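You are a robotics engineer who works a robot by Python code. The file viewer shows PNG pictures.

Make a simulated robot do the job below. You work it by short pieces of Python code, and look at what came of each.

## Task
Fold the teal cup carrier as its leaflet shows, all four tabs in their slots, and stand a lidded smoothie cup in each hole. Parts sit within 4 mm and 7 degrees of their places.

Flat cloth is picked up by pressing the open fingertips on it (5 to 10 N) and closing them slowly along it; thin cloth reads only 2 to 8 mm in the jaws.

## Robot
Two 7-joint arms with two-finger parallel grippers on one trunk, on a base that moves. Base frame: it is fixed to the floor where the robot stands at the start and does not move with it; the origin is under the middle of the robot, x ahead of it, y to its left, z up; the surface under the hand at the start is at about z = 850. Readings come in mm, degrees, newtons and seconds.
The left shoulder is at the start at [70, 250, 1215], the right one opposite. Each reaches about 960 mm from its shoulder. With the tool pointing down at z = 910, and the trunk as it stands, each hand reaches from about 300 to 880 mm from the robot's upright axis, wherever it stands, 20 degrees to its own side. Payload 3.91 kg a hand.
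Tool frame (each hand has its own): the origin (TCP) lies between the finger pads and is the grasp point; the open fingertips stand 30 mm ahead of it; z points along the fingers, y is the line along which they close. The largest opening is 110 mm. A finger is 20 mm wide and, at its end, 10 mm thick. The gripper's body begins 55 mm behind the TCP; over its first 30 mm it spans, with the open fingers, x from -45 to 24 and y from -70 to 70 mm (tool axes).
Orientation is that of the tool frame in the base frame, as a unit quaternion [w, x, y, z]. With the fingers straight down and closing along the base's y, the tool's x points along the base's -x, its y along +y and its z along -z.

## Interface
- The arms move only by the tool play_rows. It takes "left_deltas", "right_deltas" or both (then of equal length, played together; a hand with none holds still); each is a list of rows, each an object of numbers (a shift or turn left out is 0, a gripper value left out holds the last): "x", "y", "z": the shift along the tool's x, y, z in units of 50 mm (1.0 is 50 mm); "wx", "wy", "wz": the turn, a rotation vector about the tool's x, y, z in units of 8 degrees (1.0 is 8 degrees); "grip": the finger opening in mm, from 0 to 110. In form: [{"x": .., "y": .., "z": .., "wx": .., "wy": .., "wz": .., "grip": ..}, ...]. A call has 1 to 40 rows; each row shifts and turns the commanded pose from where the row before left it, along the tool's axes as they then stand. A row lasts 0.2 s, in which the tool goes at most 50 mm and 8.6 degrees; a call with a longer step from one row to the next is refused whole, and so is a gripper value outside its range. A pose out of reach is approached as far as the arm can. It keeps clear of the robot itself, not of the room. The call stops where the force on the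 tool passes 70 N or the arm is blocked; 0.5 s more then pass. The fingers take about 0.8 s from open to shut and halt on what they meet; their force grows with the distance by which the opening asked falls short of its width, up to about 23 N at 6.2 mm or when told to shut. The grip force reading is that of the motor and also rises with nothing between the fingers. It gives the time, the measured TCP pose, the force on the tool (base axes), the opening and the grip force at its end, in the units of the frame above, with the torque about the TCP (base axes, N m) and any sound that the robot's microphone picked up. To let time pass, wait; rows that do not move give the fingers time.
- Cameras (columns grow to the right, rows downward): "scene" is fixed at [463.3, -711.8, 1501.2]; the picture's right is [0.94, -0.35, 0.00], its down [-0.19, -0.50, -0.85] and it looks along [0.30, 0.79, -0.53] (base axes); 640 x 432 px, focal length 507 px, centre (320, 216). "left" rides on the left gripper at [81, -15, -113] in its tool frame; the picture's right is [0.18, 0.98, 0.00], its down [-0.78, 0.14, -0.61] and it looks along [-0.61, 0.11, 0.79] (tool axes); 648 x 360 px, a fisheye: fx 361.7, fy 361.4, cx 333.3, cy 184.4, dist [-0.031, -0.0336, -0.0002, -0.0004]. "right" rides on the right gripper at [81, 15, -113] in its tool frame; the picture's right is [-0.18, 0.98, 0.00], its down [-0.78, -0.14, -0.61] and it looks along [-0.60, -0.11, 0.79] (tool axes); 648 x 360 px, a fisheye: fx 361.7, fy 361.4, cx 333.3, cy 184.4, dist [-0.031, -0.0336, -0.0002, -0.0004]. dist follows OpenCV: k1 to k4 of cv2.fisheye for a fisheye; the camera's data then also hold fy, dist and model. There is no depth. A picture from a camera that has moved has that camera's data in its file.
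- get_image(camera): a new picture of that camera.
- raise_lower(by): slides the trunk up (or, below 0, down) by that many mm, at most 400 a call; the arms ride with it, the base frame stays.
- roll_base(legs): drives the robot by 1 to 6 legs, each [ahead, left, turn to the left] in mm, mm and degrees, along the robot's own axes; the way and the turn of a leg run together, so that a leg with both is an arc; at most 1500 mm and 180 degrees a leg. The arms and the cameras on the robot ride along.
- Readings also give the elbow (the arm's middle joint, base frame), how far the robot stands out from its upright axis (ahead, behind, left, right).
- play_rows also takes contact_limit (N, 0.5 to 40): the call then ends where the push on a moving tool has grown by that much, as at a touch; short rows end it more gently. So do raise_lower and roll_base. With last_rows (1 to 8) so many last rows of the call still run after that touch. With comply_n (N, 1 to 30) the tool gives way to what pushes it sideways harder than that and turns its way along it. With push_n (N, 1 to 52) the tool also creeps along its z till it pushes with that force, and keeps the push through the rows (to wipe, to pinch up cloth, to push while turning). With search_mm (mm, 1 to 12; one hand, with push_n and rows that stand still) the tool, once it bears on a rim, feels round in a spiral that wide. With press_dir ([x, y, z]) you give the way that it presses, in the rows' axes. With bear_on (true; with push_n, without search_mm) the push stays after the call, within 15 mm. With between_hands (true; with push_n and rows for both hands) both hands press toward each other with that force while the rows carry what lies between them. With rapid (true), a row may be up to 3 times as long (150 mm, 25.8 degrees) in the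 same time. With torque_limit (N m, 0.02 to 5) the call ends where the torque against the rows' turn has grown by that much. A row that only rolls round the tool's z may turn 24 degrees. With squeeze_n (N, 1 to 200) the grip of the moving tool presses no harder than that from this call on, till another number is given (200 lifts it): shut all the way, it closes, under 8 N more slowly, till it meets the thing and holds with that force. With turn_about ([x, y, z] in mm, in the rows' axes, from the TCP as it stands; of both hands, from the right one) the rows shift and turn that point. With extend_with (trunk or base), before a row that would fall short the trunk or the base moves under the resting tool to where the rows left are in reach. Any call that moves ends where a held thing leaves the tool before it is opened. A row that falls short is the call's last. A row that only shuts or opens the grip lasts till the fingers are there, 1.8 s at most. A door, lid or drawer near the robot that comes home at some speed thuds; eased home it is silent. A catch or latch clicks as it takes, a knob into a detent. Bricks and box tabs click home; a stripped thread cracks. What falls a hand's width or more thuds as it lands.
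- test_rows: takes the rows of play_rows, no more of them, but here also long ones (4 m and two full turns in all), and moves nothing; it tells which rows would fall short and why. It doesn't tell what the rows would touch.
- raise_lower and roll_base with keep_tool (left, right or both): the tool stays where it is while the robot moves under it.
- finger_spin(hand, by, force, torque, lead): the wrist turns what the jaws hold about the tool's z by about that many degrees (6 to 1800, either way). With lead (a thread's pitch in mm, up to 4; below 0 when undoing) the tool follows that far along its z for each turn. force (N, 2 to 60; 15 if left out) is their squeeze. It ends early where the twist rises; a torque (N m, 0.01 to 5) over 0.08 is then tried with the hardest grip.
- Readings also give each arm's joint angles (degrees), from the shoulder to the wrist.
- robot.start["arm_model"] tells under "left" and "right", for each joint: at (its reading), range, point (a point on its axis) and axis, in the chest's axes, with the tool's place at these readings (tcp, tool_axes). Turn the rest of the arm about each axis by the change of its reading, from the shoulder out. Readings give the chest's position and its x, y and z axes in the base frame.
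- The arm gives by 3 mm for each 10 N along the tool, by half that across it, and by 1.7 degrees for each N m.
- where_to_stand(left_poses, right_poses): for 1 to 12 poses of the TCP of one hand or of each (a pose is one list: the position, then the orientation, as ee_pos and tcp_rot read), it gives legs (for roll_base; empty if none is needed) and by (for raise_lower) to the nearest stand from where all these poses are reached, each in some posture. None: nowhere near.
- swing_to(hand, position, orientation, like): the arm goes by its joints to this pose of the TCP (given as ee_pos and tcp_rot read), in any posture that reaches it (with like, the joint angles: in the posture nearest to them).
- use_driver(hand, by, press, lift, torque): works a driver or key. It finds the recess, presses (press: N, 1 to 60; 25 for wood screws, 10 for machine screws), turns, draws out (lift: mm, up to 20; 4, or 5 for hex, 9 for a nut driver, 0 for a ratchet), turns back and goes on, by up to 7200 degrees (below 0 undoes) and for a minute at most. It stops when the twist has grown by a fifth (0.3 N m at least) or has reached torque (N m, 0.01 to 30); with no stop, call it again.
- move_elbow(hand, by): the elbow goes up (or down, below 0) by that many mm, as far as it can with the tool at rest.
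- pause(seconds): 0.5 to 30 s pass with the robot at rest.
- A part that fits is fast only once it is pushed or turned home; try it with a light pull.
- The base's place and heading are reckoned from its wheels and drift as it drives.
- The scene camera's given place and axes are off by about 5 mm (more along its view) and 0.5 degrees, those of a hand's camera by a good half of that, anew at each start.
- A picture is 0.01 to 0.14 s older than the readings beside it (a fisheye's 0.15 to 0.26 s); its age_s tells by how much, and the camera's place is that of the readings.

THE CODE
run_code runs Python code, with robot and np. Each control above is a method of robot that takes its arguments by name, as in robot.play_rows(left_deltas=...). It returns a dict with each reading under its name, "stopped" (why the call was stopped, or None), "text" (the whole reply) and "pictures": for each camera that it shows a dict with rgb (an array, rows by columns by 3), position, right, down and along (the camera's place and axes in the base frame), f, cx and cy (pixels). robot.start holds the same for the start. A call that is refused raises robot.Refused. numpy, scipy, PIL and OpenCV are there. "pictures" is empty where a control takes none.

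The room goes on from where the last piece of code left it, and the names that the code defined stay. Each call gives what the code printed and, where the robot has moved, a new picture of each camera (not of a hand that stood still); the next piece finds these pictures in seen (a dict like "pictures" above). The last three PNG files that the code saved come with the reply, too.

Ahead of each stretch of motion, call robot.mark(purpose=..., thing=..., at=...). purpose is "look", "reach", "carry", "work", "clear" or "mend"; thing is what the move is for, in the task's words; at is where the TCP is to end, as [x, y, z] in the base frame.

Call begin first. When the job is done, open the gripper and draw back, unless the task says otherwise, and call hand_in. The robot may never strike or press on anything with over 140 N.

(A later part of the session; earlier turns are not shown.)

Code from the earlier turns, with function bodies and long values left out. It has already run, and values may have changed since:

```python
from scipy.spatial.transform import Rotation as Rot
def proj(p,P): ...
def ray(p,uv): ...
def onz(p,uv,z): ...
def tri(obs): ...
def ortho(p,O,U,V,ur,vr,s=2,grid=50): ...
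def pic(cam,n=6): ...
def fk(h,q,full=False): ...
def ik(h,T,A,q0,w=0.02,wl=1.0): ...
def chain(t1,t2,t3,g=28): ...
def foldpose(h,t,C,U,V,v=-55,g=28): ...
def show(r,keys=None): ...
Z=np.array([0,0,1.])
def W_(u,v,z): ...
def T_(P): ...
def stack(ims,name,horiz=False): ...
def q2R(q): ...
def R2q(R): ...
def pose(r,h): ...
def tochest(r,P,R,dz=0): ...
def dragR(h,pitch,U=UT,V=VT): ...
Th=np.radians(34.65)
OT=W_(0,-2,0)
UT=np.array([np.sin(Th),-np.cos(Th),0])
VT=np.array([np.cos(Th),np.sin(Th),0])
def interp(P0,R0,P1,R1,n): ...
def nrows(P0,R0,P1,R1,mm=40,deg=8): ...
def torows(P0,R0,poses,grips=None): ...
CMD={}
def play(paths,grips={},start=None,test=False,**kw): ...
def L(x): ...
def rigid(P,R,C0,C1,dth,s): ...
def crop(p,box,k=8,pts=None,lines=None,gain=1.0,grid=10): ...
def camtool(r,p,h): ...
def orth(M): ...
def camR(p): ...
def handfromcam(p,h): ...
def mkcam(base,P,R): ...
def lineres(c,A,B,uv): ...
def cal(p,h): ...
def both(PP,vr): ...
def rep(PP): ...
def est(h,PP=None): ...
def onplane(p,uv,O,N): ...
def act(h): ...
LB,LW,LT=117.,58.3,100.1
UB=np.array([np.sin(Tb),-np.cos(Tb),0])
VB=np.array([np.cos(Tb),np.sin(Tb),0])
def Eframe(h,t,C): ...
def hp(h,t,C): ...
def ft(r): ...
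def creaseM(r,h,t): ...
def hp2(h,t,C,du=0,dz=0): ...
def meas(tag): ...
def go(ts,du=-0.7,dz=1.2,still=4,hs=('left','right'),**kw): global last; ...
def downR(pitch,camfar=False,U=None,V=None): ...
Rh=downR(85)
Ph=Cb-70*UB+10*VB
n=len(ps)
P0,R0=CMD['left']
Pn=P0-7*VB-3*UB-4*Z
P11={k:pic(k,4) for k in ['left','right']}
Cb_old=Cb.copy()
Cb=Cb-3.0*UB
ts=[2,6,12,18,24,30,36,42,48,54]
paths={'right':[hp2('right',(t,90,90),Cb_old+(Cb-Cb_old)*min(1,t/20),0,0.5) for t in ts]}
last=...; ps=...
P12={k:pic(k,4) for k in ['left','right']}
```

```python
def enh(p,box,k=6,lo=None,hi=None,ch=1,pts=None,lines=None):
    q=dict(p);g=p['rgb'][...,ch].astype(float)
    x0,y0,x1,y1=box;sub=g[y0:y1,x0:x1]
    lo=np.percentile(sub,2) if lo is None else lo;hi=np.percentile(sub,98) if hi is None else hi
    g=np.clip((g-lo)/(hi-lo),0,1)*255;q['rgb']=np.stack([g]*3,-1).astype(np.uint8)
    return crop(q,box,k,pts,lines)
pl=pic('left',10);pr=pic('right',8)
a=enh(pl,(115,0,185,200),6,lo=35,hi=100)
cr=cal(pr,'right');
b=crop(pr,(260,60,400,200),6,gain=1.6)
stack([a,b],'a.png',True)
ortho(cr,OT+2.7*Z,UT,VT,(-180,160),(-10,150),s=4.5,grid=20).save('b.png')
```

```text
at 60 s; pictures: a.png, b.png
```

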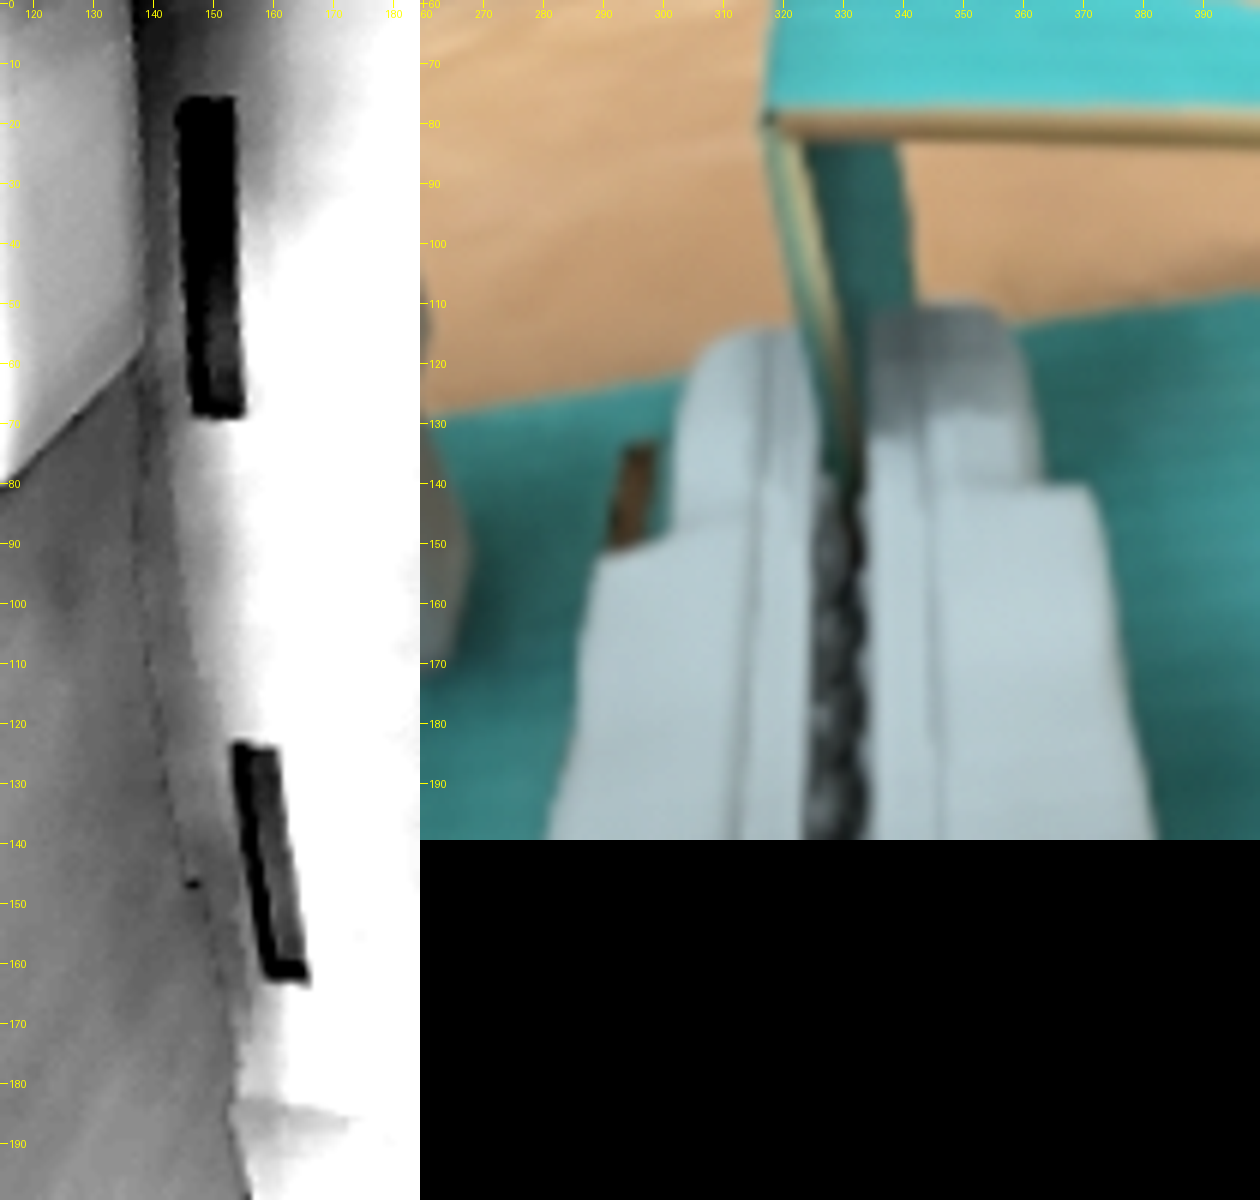

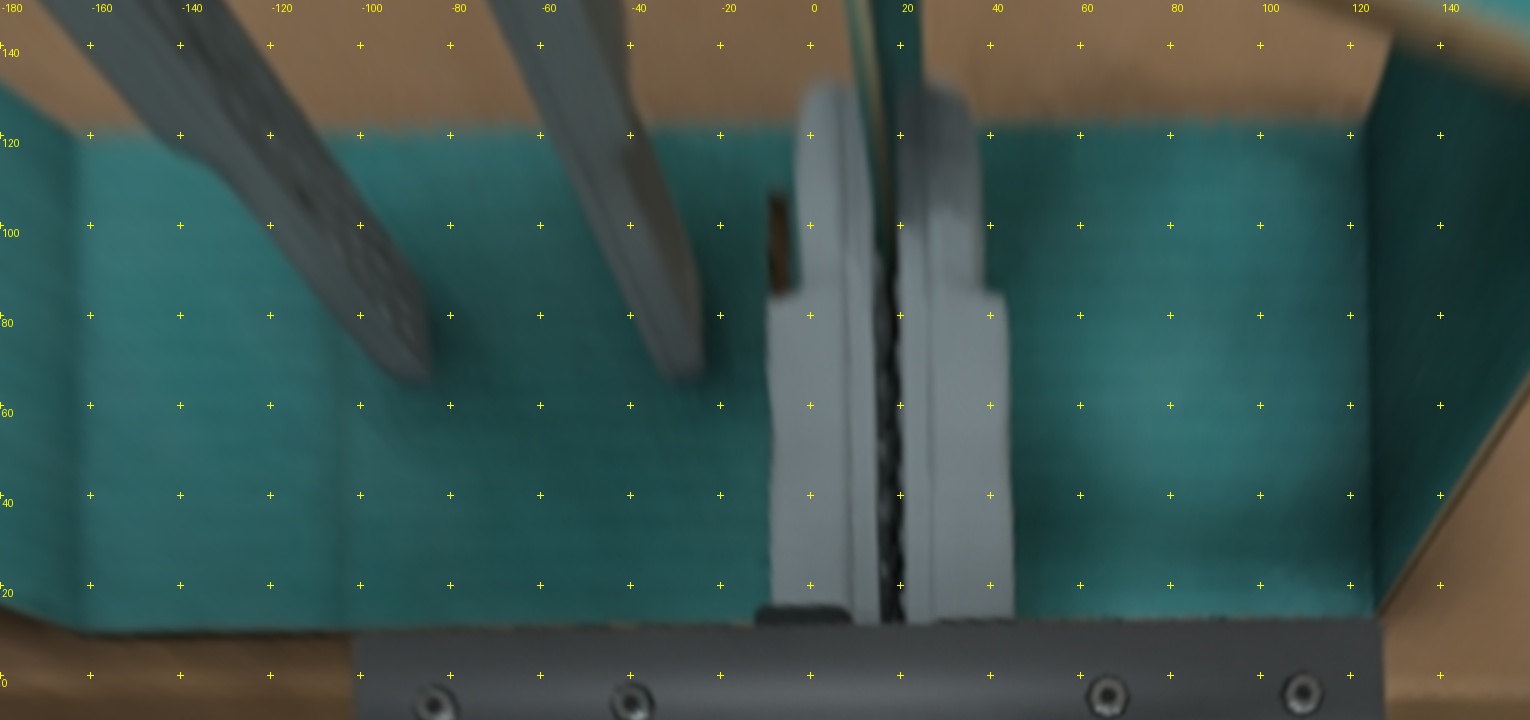

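```python
P,R=CMD['right']
ps=[(P-d*Z,R) for d in (4,8,10)]+[(P-10*Z,R)]*2
last=play({'right':ps},start=dict(CMD),contact_limit=5)
show(last);ft(last)
P13={k:pic(k,6) for k in ['left','right']};rep(P13)
stack([enh(P13['left'],(115,0,185,200),6,lo=25,hi=100),crop(P13['left'],(115,0,185,200),6,gain=2)],'a.png',True)
ortho(cal(P13['right'],'right'),OT+2.7*Z,UT,VT,(-180,160),(-10,150),s=4.5,grid=20).save('b.png')
```

```text
stopped: None t 61.0
left pos [511.1, -4.2, 883.5] q [0.042, -0.303, 0.952, 0.013] F [-1.8, -3.0, 9.6] M [-0.07, 0.19, -0.05] gap 49.9 gf 0.2
    j [73.0, 6.1, -49.5, 62.6, 50.8, -109.3, 40.4] elb [149.0, 9.8, 938.3]
right pos [502.7, -114.3, 882.5] q [-0.216, 0.675, 0.217, 0.672] F [3.6, 2.3, -0.4] M [0.09, -0.09, -0.08] gap 2.2 gf 23.2
    j [87.3, 20.5, -111.6, 107.3, -9.7, -89.6, -69.4] elb [527.6, -519.7, 1020.0]
right joints allow a turn about the tool's z of: [300.0, -140.0] | robot x, y, heading: [-50.9, -488.5, 36.0]
left F(uvz) [ 1.391 -3.21   9.6  ] M [-0.195  0.054 -0.05 ] gap 49.9
right F(uvz) [ 0.226  4.266 -0.4  ] M [ 0.126  0.021 -0.08 ] gap 2.2
left read [-56.679  70.45   33.5  ] cam [-56.929  69.089  33.652] cmd [-57.752  70.983  36.5  ] rot err [ 0.249 -0.111 -0.317]
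right read [29.118  0.941 32.5  ] cam [28.473  2.361 33.215] cmd [30.271  3.929 32.706] rot err [-0.024  0.204  0.148]
at 61 s; pictures: scene, right, a.png, b.png
```

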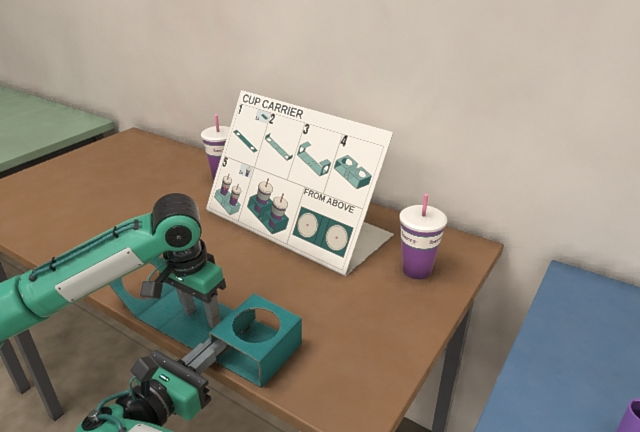

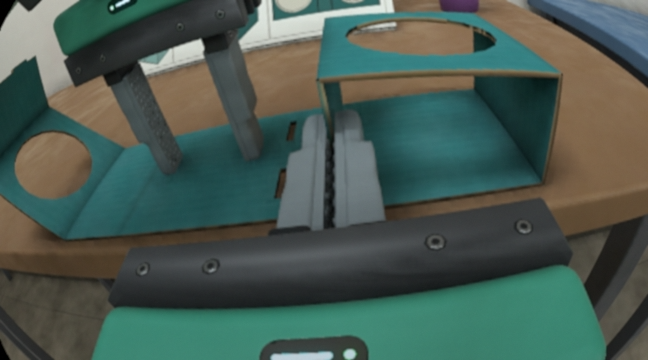

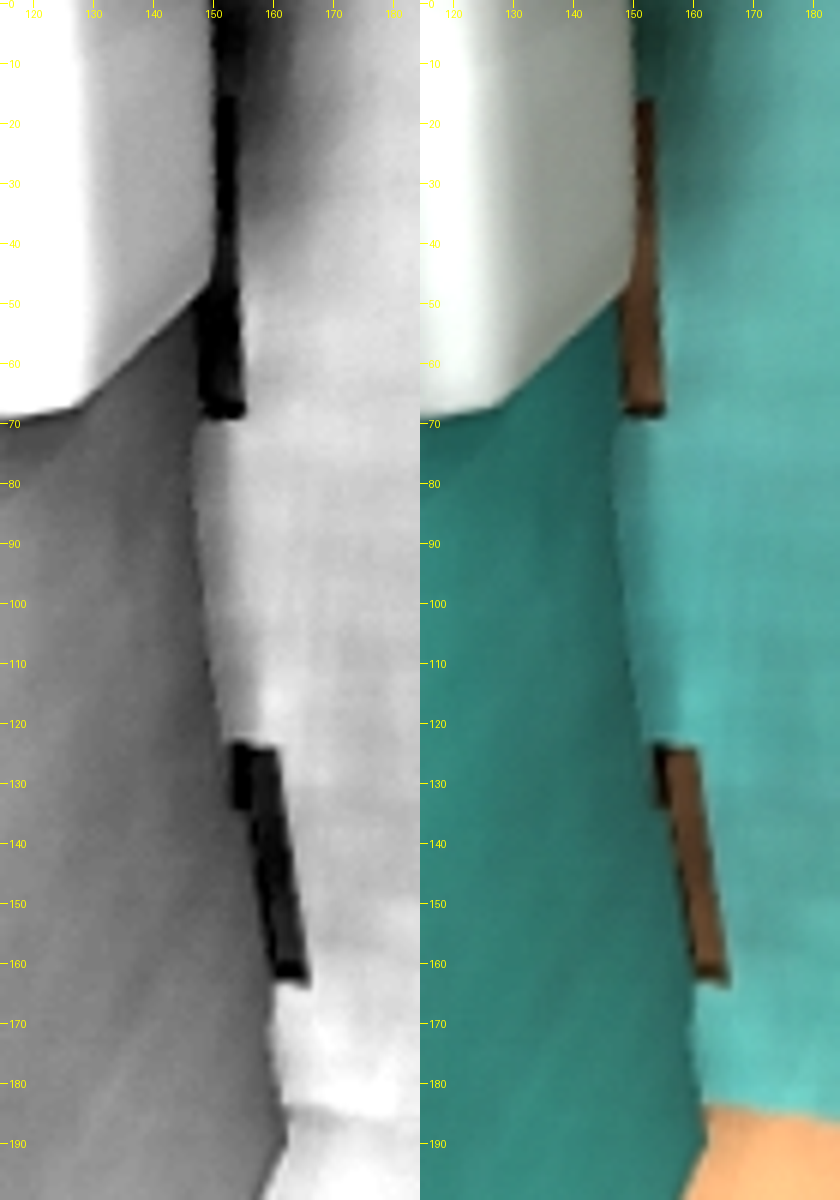

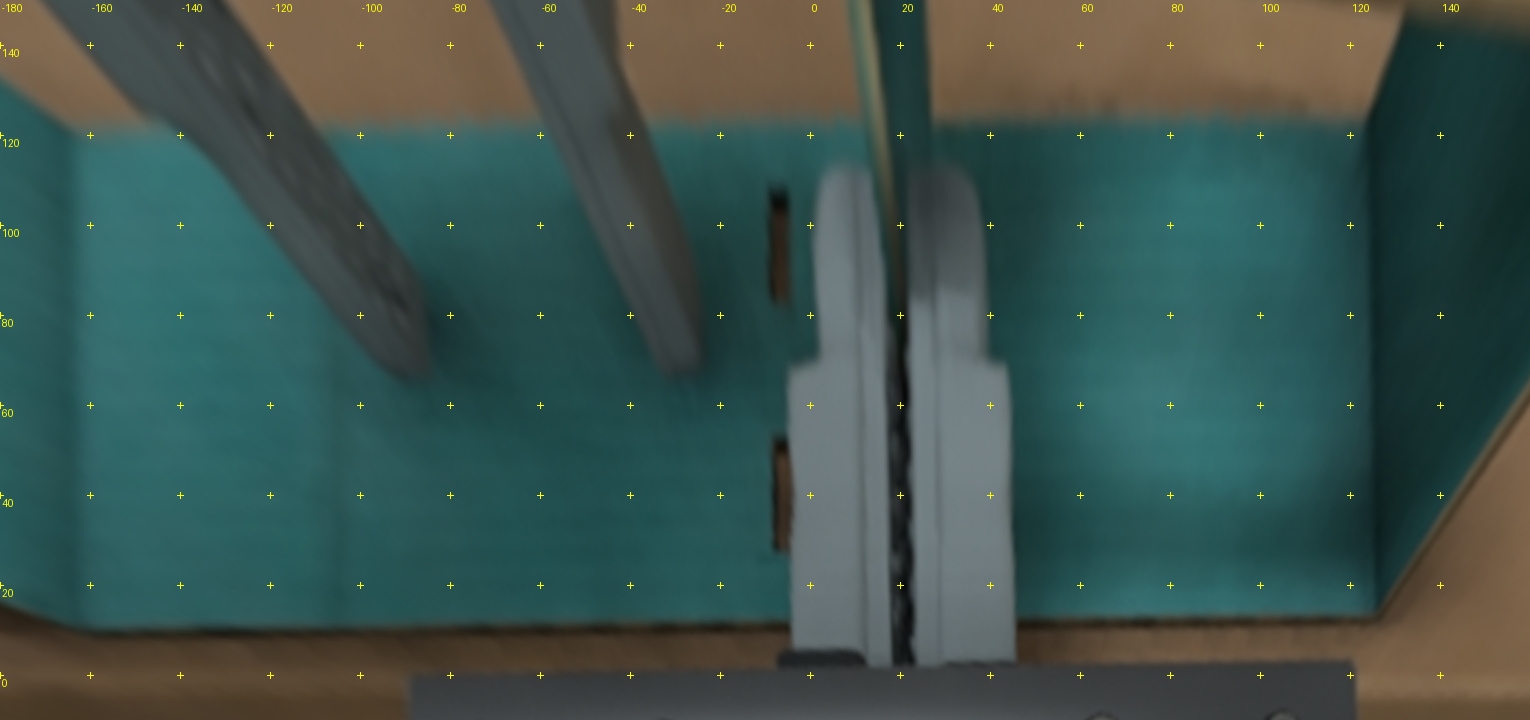

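```python
P,R=CMD['right'];P=P-0.4*UB+1.1*VB
ps=[(P-d*Z,R) for d in (1,2,3,4,5,6,7)]+[(P-7*Z,R)]*3
last=play({'right':ps},start=dict(CMD),contact_limit=9)
show(last);ft(last)
P13={k:pic(k,6) for k in ['left','right']};rep(P13)
stack([enh(P13['left'],(115,0,185,200),6,lo=25,hi=100),crop(P13['left'],(115,0,185,200),6,gain=2)],'a.png',True)
```

```text
stopped: None t 63.2
left pos [511.1, -4.2, 883.5] q [0.043, -0.303, 0.952, 0.013] F [-0.9, -1.7, 11.1] M [-0.05, 0.09, -0.06] gap 49.9 gf 0.2
    j [72.9, 6.1, -49.5, 62.5, 50.7, -109.2, 40.4] elb [149.0, 9.8, 938.3]
right pos [503.0, -114.3, 875.0] q [-0.216, 0.674, 0.217, 0.672] F [0.0, -0.6, 1.8] M [0.06, -0.17, -0.12] gap 2.2 gf 23.0
    j [86.7, 20.2, -111.9, 106.6, -10.2, -89.5, -69.1] elb [530.0, -519.7, 1013.4]
right joints allow a turn about the tool's z of: [300.0, -140.0] | robot x, y, heading: [-50.9, -488.5, 36.0] | heard: click, click
left F(uvz) [ 0.858 -1.721 11.1  ] M [-0.102  0.012 -0.06 ] gap 49.9
right F(uvz) [ 0.488 -0.349  1.8  ] M [ 0.173 -0.05  -0.12 ] gap 2.2
left read [-56.679  70.45   33.5  ] cam [-56.921  69.061  33.575] cmd [-57.752  70.983  36.5  ] rot err [ 0.389 -0.109 -0.293]
right read [29.289  1.187 25.   ] cam [28.006  2.811 26.67 ] cmd [29.853  5.022 25.706] rot err [0.014 0.141 0.068]
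at 63 s; pictures: scene, right, a.png
```

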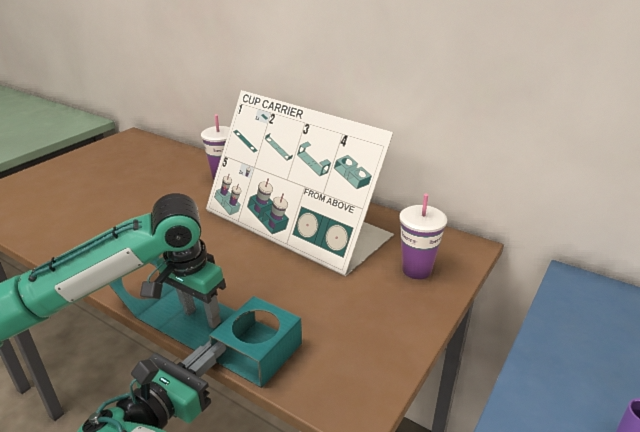

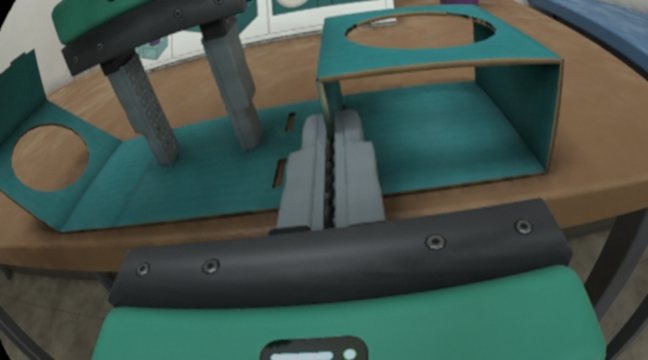

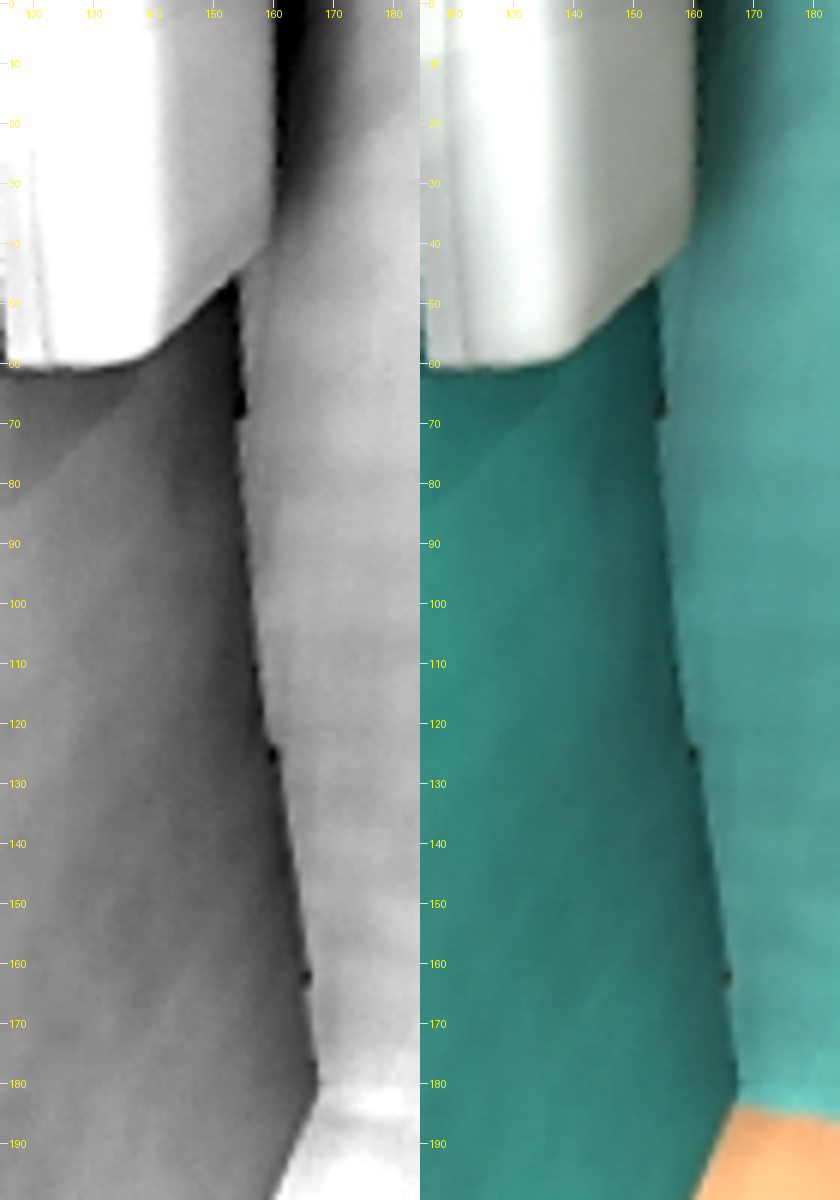

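```python
P,R=CMD['right']
last=play({'right':[(P+0.8*Z,R),(P+1.6*Z,R)]+[(P+1.6*Z,R)]*3},start=dict(CMD),contact_limit=5)
show(last);ft(last);rep({'right':pic('right',1)})
```

```text
stopped: None t 64.4
left pos [511.2, -4.1, 883.5] q [0.042, -0.303, 0.952, 0.013] F [-1.8, -0.4, 9.6] M [-0.06, 0.11, -0.05] gap 49.9 gf 0.0
    j [72.9, 6.1, -49.5, 62.6, 50.7, -109.3, 40.5] elb [149.0, 9.8, 938.3]
right pos [502.7, -115.0, 878.0] q [-0.218, 0.676, 0.216, 0.67] F [1.7, -1.6, -1.9] M [0.17, 0.02, -0.1] gap 2.2 gf 23.4
    j [86.7, 20.3, -111.6, 106.8, -10.1, -89.5, -69.0] elb [529.2, -519.9, 1013.2]
right joints allow a turn about the tool's z of: [300.0, -140.0] | robot x, y, heading: [-50.9, -488.6, 36.0]
left F(uvz) [-0.723 -1.696  9.6  ] M [-0.124  0.015 -0.05 ] gap 49.9
right F(uvz) [ 2.291  0.451 -1.9  ] M [ 0.083  0.15  -0.1  ] gap 2.2
right read [29.694  0.543 28.   ] cam [28.962  1.639 27.676] cmd [29.853  5.022 27.306] rot err [-0.038  0.503  0.043]
at 64 s; pictures: scene, right
```

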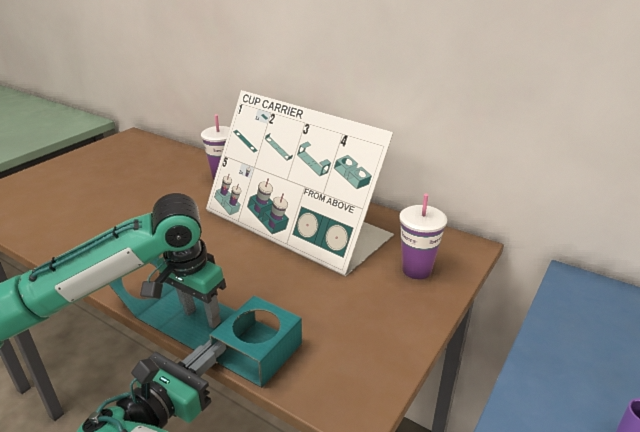

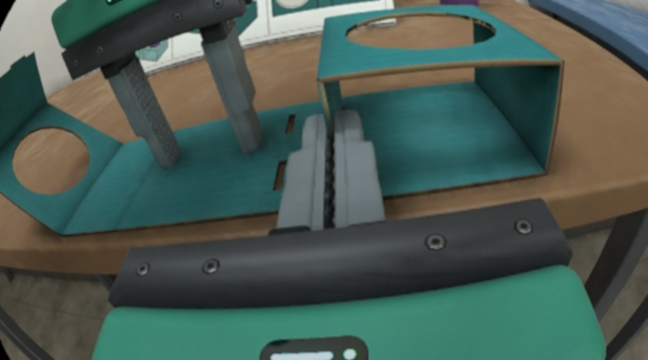

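```python
P,R=CMD['right']
robot.mark(purpose='clear',thing='right end flap of the cup carrier',at=L(P-40*VB))
ps=[(P-0.7*Z,R),(P-0.7*Z,R),(P-8*VB,R),(P-22*VB+2*Z,R),(P-38*VB+6*Z,R)]
last=play({'right':ps},{'right':[12,16,16,16,16]},start=dict(CMD))
show(last);ft(last)
P14={k:pic(k,5) for k in ['left','right']};rep(P14)
cr=cal(P14['right'],'right')
stack([ortho(cr,Cb-55.5*VB,UB,Z,(-60,160),(-20,90),s=6,grid=10),crop(P14['left'],(0,0,300,220),4,gain=1.5)],'a.png')
```

```text
stopped: None t 66.2
left pos [511.2, -4.0, 883.5] q [0.043, -0.304, 0.952, 0.012] F [-0.1, -1.0, 9.2] M [-0.01, 0.1, 0.0] gap 49.9 gf 0.0
    j [72.9, 6.1, -49.5, 62.6, 50.7, -109.2, 40.5] elb [149.0, 9.8, 938.3]
right pos [473.2, -135.2, 884.2] q [-0.218, 0.677, 0.219, 0.667] F [0.2, -0.3, -1.0] M [0.02, 0.0, -0.04] gap 15.8 gf 0.0
    j [87.3, 20.8, -112.2, 113.0, -9.7, -94.3, -69.6] elb [530.5, -523.5, 1018.6]
right joints allow a turn about the tool's z of: [310.0, -140.0] | robot x, y, heading: [-50.9, -488.5, 36.0]
left F(uvz) [ 0.755 -0.663  9.2  ] M [-0.087  0.05   0.   ] gap 49.9
right F(uvz) [ 0.36  -0.012 -1.   ] M [ 0.012  0.016 -0.04 ] gap 15.8
left read [-56.786  70.646  33.5  ] cam [-57.031  69.233  33.654] cmd [-57.752  70.983  36.5  ] rot err [ 0.376 -0.108 -0.204]
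right read [ 29.539 -35.21   34.2  ] cam [ 30.488 -35.325  33.363] cmd [ 30.483 -32.972  33.306] rot err [-0.541  0.386  0.513]
at 66 s; pictures: scene, right, a.png
```

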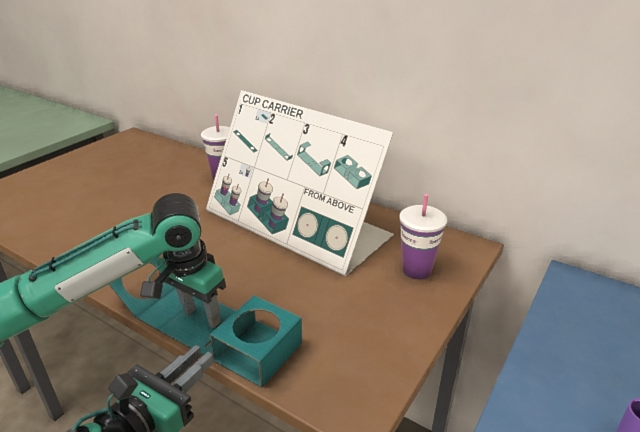

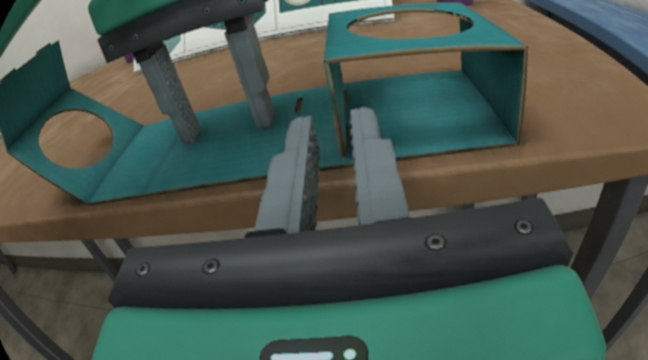

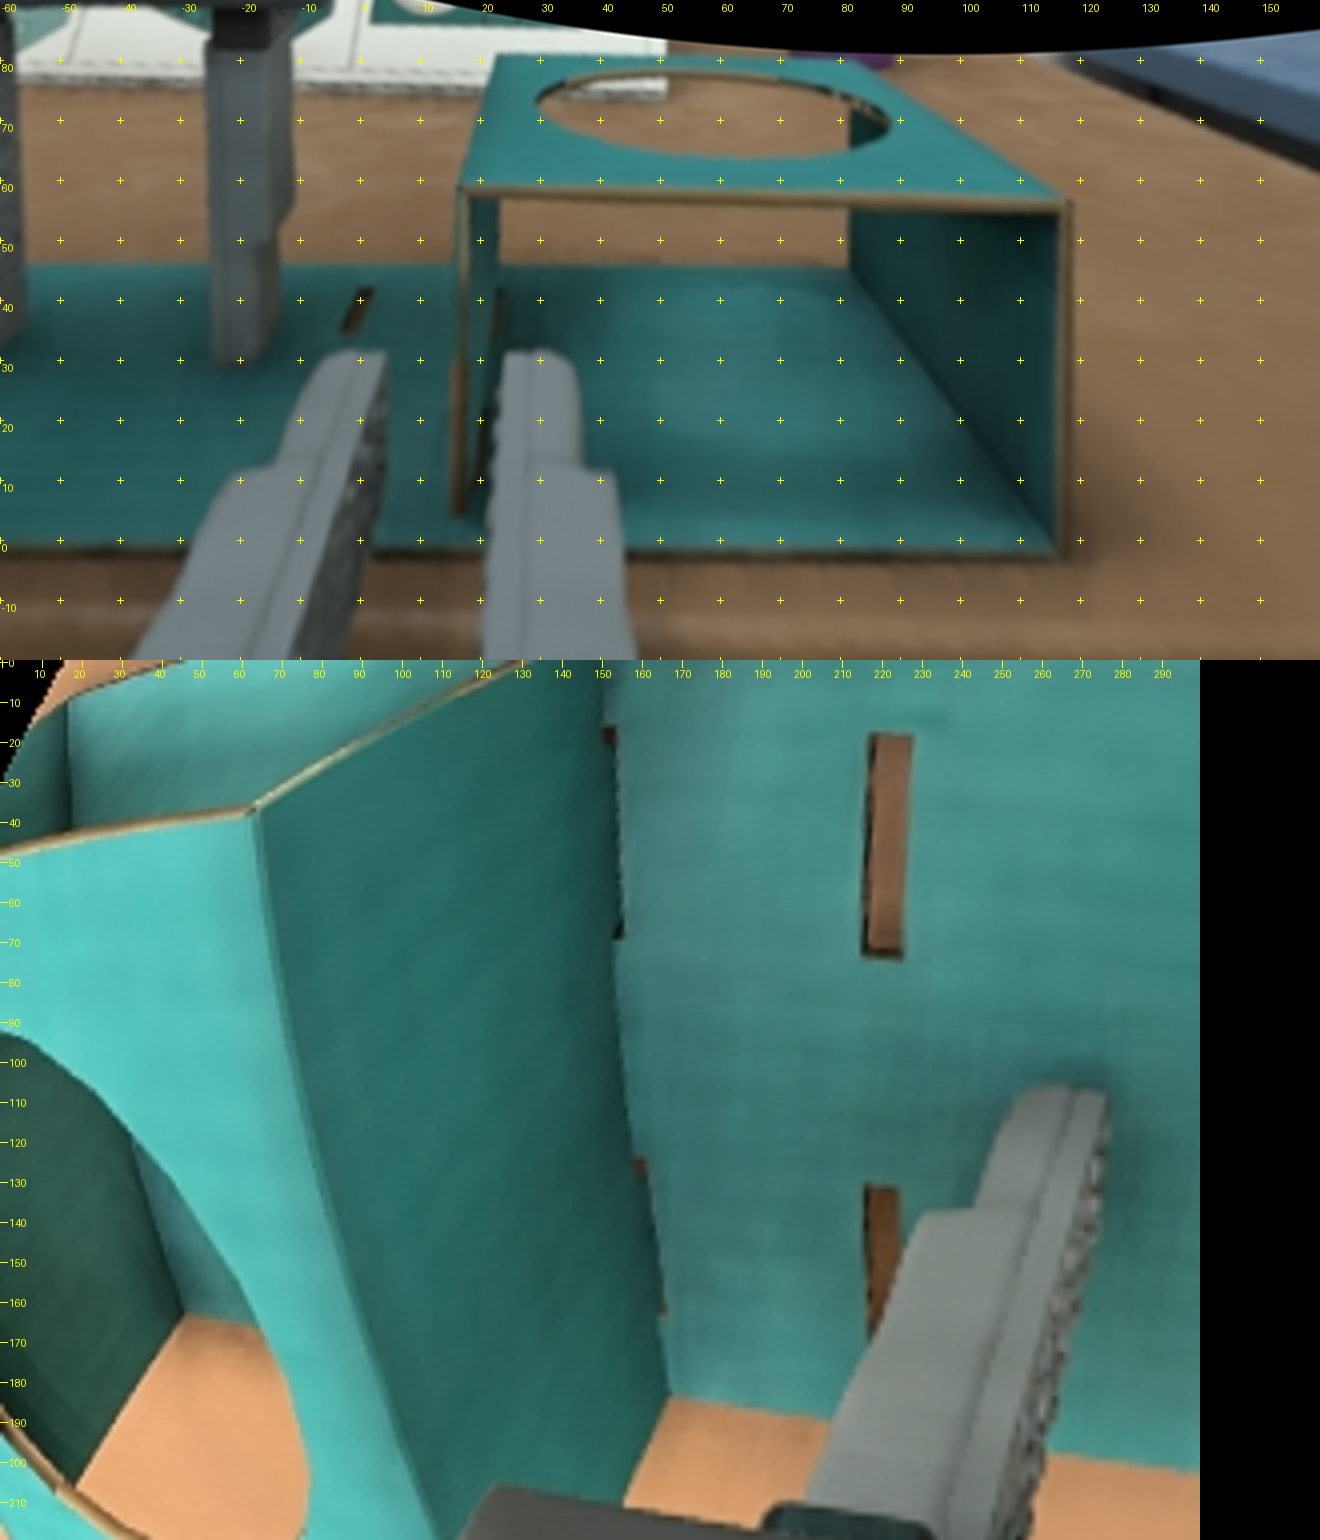

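```python
def bframe(u,v,ang):
    t=Th+np.radians(ang);U=np.array([np.sin(t),-np.cos(t),0]);V=np.array([np.cos(t),np.sin(t),0])
    return W_(u,v,1.4),U,V
HW=55.5
def wire(C,U,V,tl,tr):
    lines=[]
    for sg,t in [(-1,tl),(1,tr)]:
        a=np.radians(np.cumsum(t));pts=[np.array([0,0.]),np.array([LB,0])]
        for l,aa in zip([LW,LT,57],a):pts.append(pts[-1]+l*np.array([np.cos(aa),np.sin(aa)]))
        P3=[C+sg*p[0]*U+p[1]*Z for p in pts]
        for i in range(len(P3)-1):
            for s in (-1,1):
                w0=HW;w1=HW-(2 if i==3 else 0)
                lines.append((P3[i]+s*w0*V,P3[i+1]+s*w1*V))
            lines.append((P3[i+1]-HW*V,P3[i+1]+HW*V))
        for s in (-1,1):lines.append((C+sg*17*U+s*15*V+1.3*Z,C+sg*17*U+s*41*V+1.3*Z))
    return lines
def pl_(c,lines):return [proj(c,np.linspace(a,b,10)) for a,b in lines]
Sc=pic('scene',4)
C,U,V=bframe(10.3,67,1.05)
w=wire(C,U,V,(0,42,60),(90,90,90))
cl=cal(P14['left'],'left')
stack([crop(cr,(0,20,180,220),4.5,lines=pl_(cr,w),gain=1.4),crop(cl,(448,20,648,360),2.65,lines=pl_(cl,w),gain=1.4)],'a.png',True)
c13=cal(P13['right'],'right')
stack([ortho(c,C-55.5*V,U,Z,(-20,140),(-10,70),s=8,grid=10) for c in (c13,cr)],'b.png')
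```

```text
at 66 s; pictures: a.png, b.png
```

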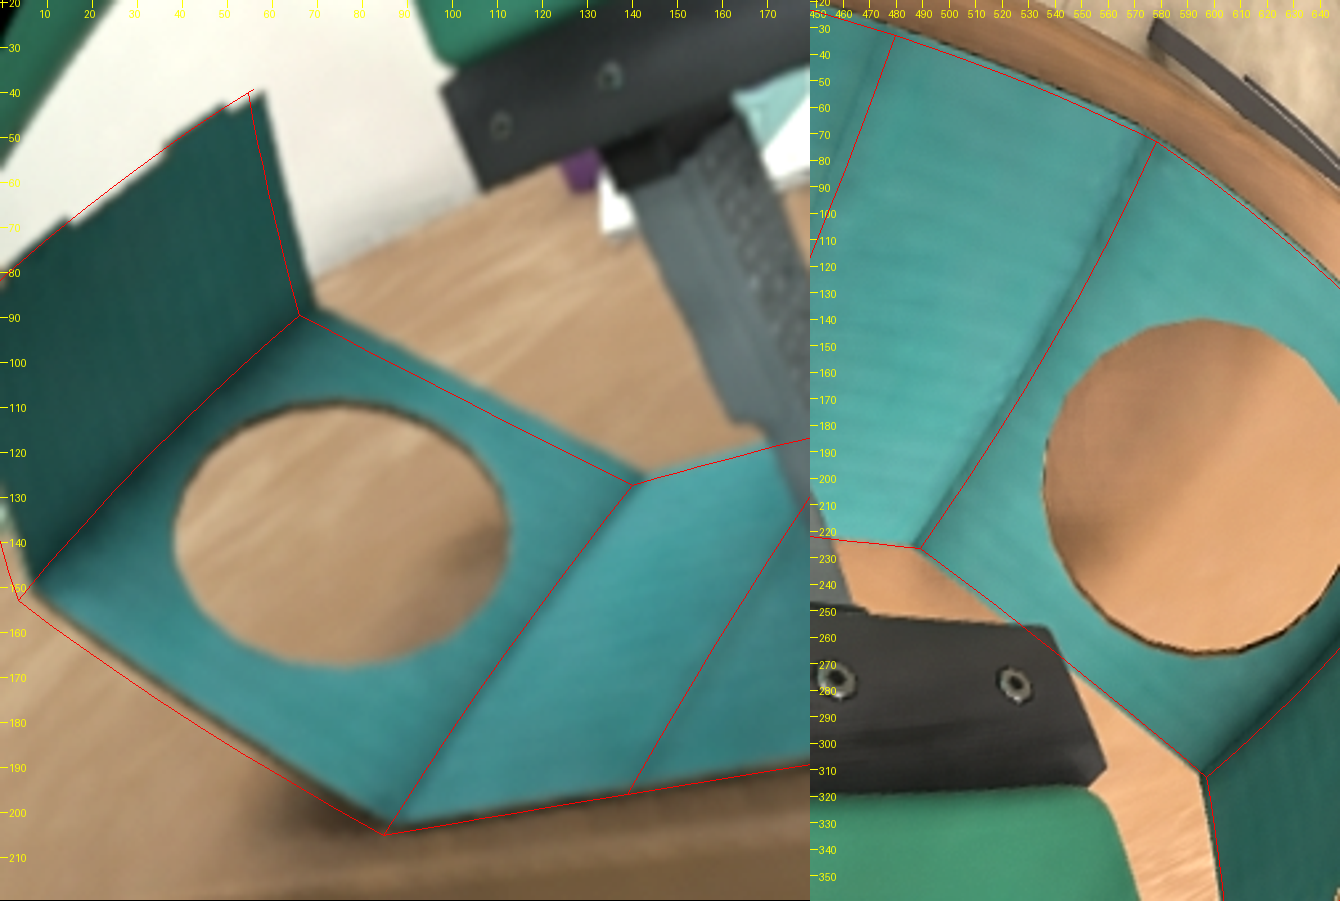

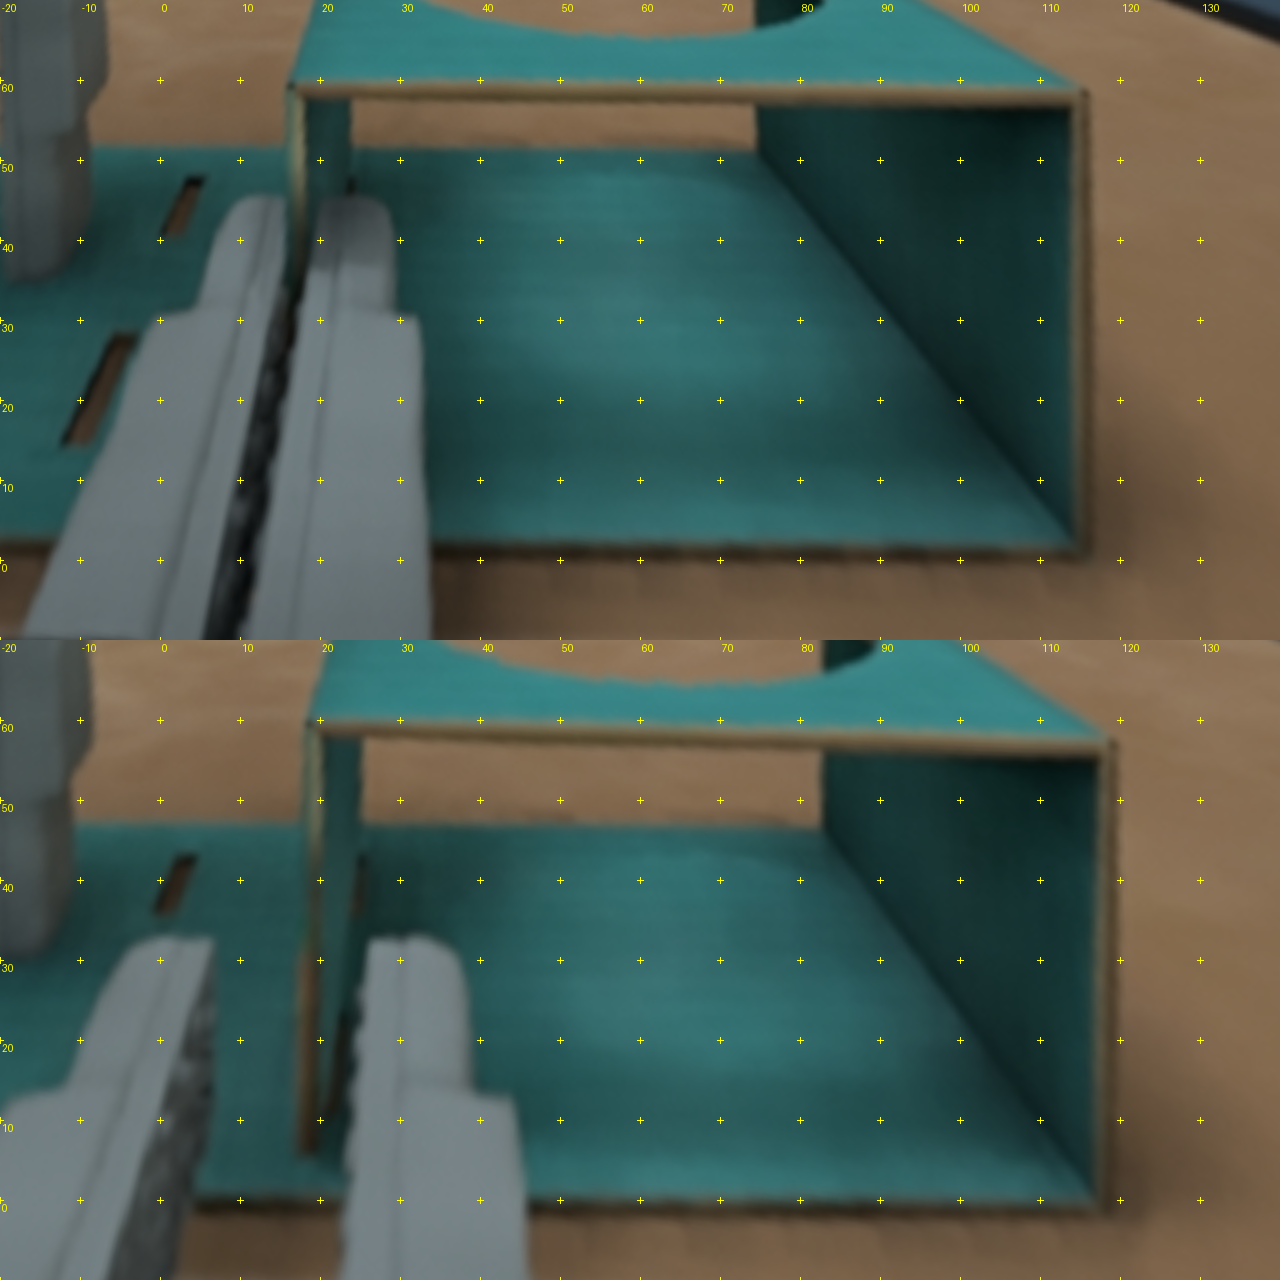

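```python
from scipy.spatial import cKDTree
def boxpts(lo,hi,s=6):
    ax=[np.linspace(l,h,max(2,int((h-l)/s)+2)) for l,h in zip(lo,hi)]
    g=np.stack(np.meshgrid(*ax,indexing='ij'),-1).reshape(-1,3)
    m=np.any((np.abs(g-lo)<1e-6)|(np.abs(g-hi)<1e-6),1);return g[m]
def grippts(h,gap):
    s=1 if h=='right' else -1;o=[]
    for a in (-1,1):
        for (z0,z1,t,w) in [(5,30,10,10),(-40,5,16,10),(-55,-40,22,14)]:
            y=sorted([a*gap/2,a*(gap/2+t)]);o.append(boxpts([-w,y[0],z0],[w,y[1],z1],4))
    o.append(boxpts([-45,-70,-110],[24,70,-55]))
    o.append(boxpts([60,15*s-22,-140],[105,15*s+22,-95]))
    o.append(boxpts([-45,-45,-235],[45,45,-110],10))
    return np.vstack(o)
def blankpts(C,U,V,tl,tr):
    o=[]
    for sg,t in [(-1,tl),(1,tr)]:
        a=np.radians(np.cumsum(t));pts=[np.array([0,0.]),np.array([LB,0])]
        for l,aa in zip([LW,LT,59],a):pts.append(pts[-1]+l*np.array([np.cos(aa),np.sin(aa)]))
        for i in range(4):
            for p in np.linspace(pts[i],pts[i+1],30):
                for v in np.linspace(-HW,HW,29):o.append(C+sg*p[0]*U+p[1]*Z+v*V)
    return np.array(o)
def tableclear(X):
    t=(X-OT)@np.array([UT,VT,Z]).T
    dv=np.maximum(-4-t[:,1],0);dz=np.maximum(t[:,2],0);du=np.maximum(t[:,0]-330,0)
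    return np.sqrt(dv**2+dz**2+du**2).min()
def check(paths,gaps,obst=None,other={}):
    tr=cKDTree(obst) if obst is not None else None
    n=len(list(paths.values())[0])
    for i in range(n):
        X={}
        for h in paths:
            P,R=paths[h][i];g=gaps[h] if np.isscalar(gaps[h]) else gaps[h][i];X[h]=P+grippts(h,g)@R.T
        s='%2d '%i
        for h in X:s+='%s table %.0f obst %.0f | '%(h,tableclear(X[h]),tr.query(X[h])[0].min() if tr else -1)
        for h,(P,R,g) in other.items():X[h]=P+grippts(h,g)@R.T
        if len(X)==2:s+='hands %.0f'%cKDTree(X['left']).query(X['right'])[0].min()
        print(s)
def bez(P,n,ease=False):
    P=np.array(P,float);out=[]
    for s in np.arange(1,n+1)/n:
        Q=P.copy()
        while len(Q)>1:Q=Q[:-1]*(1-s)+Q[1:]*s
        out.append(Q[0])
    return out
def slerp(R0,R1,ss):
    rv=Rot.from_matrix(R0.T@R1).as_rotvec();return [R0@Rot.from_rotvec(rv*s).as_matrix() for s in ss]
Cb,UB,VB=bframe(11.5,67.5,1.05)
TL=(0,42,60)
Pg,Rg=foldpose('left',TL,Cb,UB,VB,v=-HW,g=32)
start={'left':act('left'),'right':act('right')}
P0,R0=start['left'];start['left']=(P0-3*Z,R0)
n=13
pl=[(P0+10*Z,R0)]+list(zip(bez([P0+10*Z,P0+60*Z-20*VB-20*UB,Pg-70*VB+110*UB,Pg-44*VB],n),slerp(R0,Rg,np.arange(1,n+1)/n)))
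P1_,R1_=start['right'];Rp=downR(70,True)
Pp=Cb+68*UB-16*VB;Pp[2]=850+61+31.6
pr_=[(P1_+8*Z-3*VB+4*UB,R1_)]+list(zip(bez([P1_+8*Z-3*VB+4*UB,P1_+75*Z+35*UB,Pp+35*Z-30*VB,Pp+10*Z],n),slerp(R1_,Rp,np.clip((np.arange(1,n+1)-1.5)/(n-2.5),0,1))))
paths={'left':pl,'right':pr_};gaps={'left':[50]*6+[40,32]+[26]*6,'right':[16,25,40,55,70]+[76]*9}
check(paths,gaps,blankpts(Cb,UB,VB,TL,(90,90,90)))
print(play(paths,start=start,test=True)['text'])
```

```text
0 left table 13 obst 11 | right table 31 obst 21 | hands 67
 1 left table 23 obst 21 | right table 45 obst 19 | hands 52
 2 left table 31 obst 30 | right table 57 obst 16 | hands 28
 3 left table 39 obst 37 | right table 65 obst 14 | hands 23
 4 left table 46 obst 44 | right table 71 obst 15 | hands 22
 5 left table 52 obst 50 | right table 76 obst 17 | hands 14
 6 left table 57 obst 56 | right table 80 obst 20 | hands 26
 7 left table 63 obst 61 | right table 82 obst 23 | hands 38
 8 left table 67 obst 59 | right table 84 obst 24 | hands 55
 9 left table 71 obst 53 | right table 83 obst 24 | hands 74
10 left table 75 obst 44 | right table 82 obst 22 | hands 96
11 left table 79 obst 28 | right table 80 obst 20 | hands 124
12 left table 82 obst 17 | right table 76 obst 16 | hands 154
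13 left table 85 obst 19 | right table 71 obst 11 | hands 180
every row is in reach
at 66 s; pictures: scene
```

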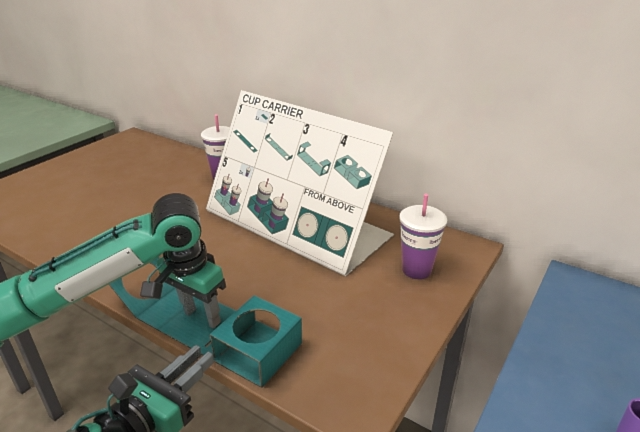

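```python
pl=[(P0+10*Z,R0)]+list(zip(bez([P0+10*Z,P0+65*Z-15*VB-55*UB,Pg-70*VB+90*UB,Pg-44*VB],n),slerp(R0,Rg,np.arange(1,n+1)/n)))
pr_=[(P1_+6*Z-3*VB+10*UB,R1_)]+list(zip(bez([P1_+6*Z-3*VB+10*UB,P1_+65*Z+75*UB-8*VB,Pp+35*Z-35*VB+10*UB,Pp+10*Z],n),slerp(R1_,Rp,np.clip((np.arange(1,n+1)-1.5)/(n-2.5),0,1))))
paths={'left':pl,'right':pr_}
check(paths,gaps,blankpts(Cb,UB,VB,TL,(90,90,90)))
robot.mark(purpose='reach',thing='left end flap and closed right box of the cup carrier',at=L(Pg))
last=play(paths,gaps,start=start)
show(last);ft(last)
P15={k:pic(k,4) for k in ['left','right']};rep(P15)
w=wire(Cb,UB,VB,TL,(90,90,90))
cl=cal(P15['left'],'left');cr=cal(P15['right'],'right')
stack([crop(c,(0,0,648,360),2.4,lines=pl_(c,w),gain=1.3,grid=50) for c in (cl,cr)],'a.png')
```

```text
0 left table 13 obst 11 | right table 29 obst 21 | hands 69
 1 left table 24 obst 22 | right table 42 obst 21 | hands 63
 2 left table 33 obst 31 | right table 52 obst 19 | hands 52
 3 left table 41 obst 40 | right table 60 obst 17 | hands 60
 4 left table 48 obst 46 | right table 66 obst 15 | hands 58
 5 left table 54 obst 49 | right table 71 obst 15 | hands 57
 6 left table 59 obst 48 | right table 76 obst 16 | hands 68
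 7 left table 64 obst 50 | right table 79 obst 19 | hands 77
 8 left table 69 obst 47 | right table 81 obst 21 | hands 89
 9 left table 72 obst 43 | right table 81 obst 22 | hands 102
10 left table 76 obst 32 | right table 81 obst 21 | hands 117
11 left table 79 obst 21 | right table 79 obst 19 | hands 137
12 left table 82 obst 16 | right table 76 obst 16 | hands 160
13 left table 85 obst 19 | right table 71 obst 11 | hands 180
stopped: None t 70.1
left pos [323.1, 77.5, 946.8] q [0.648, -0.145, 0.692, 0.284] F [0.1, 0.3, -0.3] M [-0.01, 0.01, -0.01] gap 26.3 gf 0.1
    j [46.0, 50.6, -55.0, 125.6, -16.2, -64.2, 63.1] elb [-158.9, 114.3, 868.4]
right pos [573.4, -126.5, 955.4] q [-0.053, 0.937, 0.301, 0.168] F [-0.2, 0.4, 0.0] M [0.0, -0.01, -0.02] gap 75.7 gf 0.0
    j [100.3, 22.8, -92.4, 81.6, 81.2, -82.7, -119.8] elb [531.0, -538.8, 1112.5]
left joints allow a turn about the tool's z of: [290.0, -190.0] | right joints allow a turn about the tool's z of: [310.0, -50.0] | robot x, y, heading: [-50.9, -488.5, 36.0]
left F(uvz) [-0.185  0.256 -0.3  ] M [-0.014 -0.002 -0.01 ] gap 26.3
right F(uvz) [-0.442  0.071  0.   ] M [ 0.008 -0.006 -0.02 ] gap 75.7
left read [-230.778  -37.755   96.8  ] cam [-230.011  -35.181   95.671] cmd [-229.671  -36.437   99.681] rot err [ 0.062 -0.078 -0.053]
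right read [ 79.352  52.165 105.4  ] cam [ 79.778  52.952 103.626] cmd [ 79.782  52.749 102.6  ] rot err [ 0.344 -0.25  -0.154]
at 70 s; pictures: scene, right, left, a.png
```

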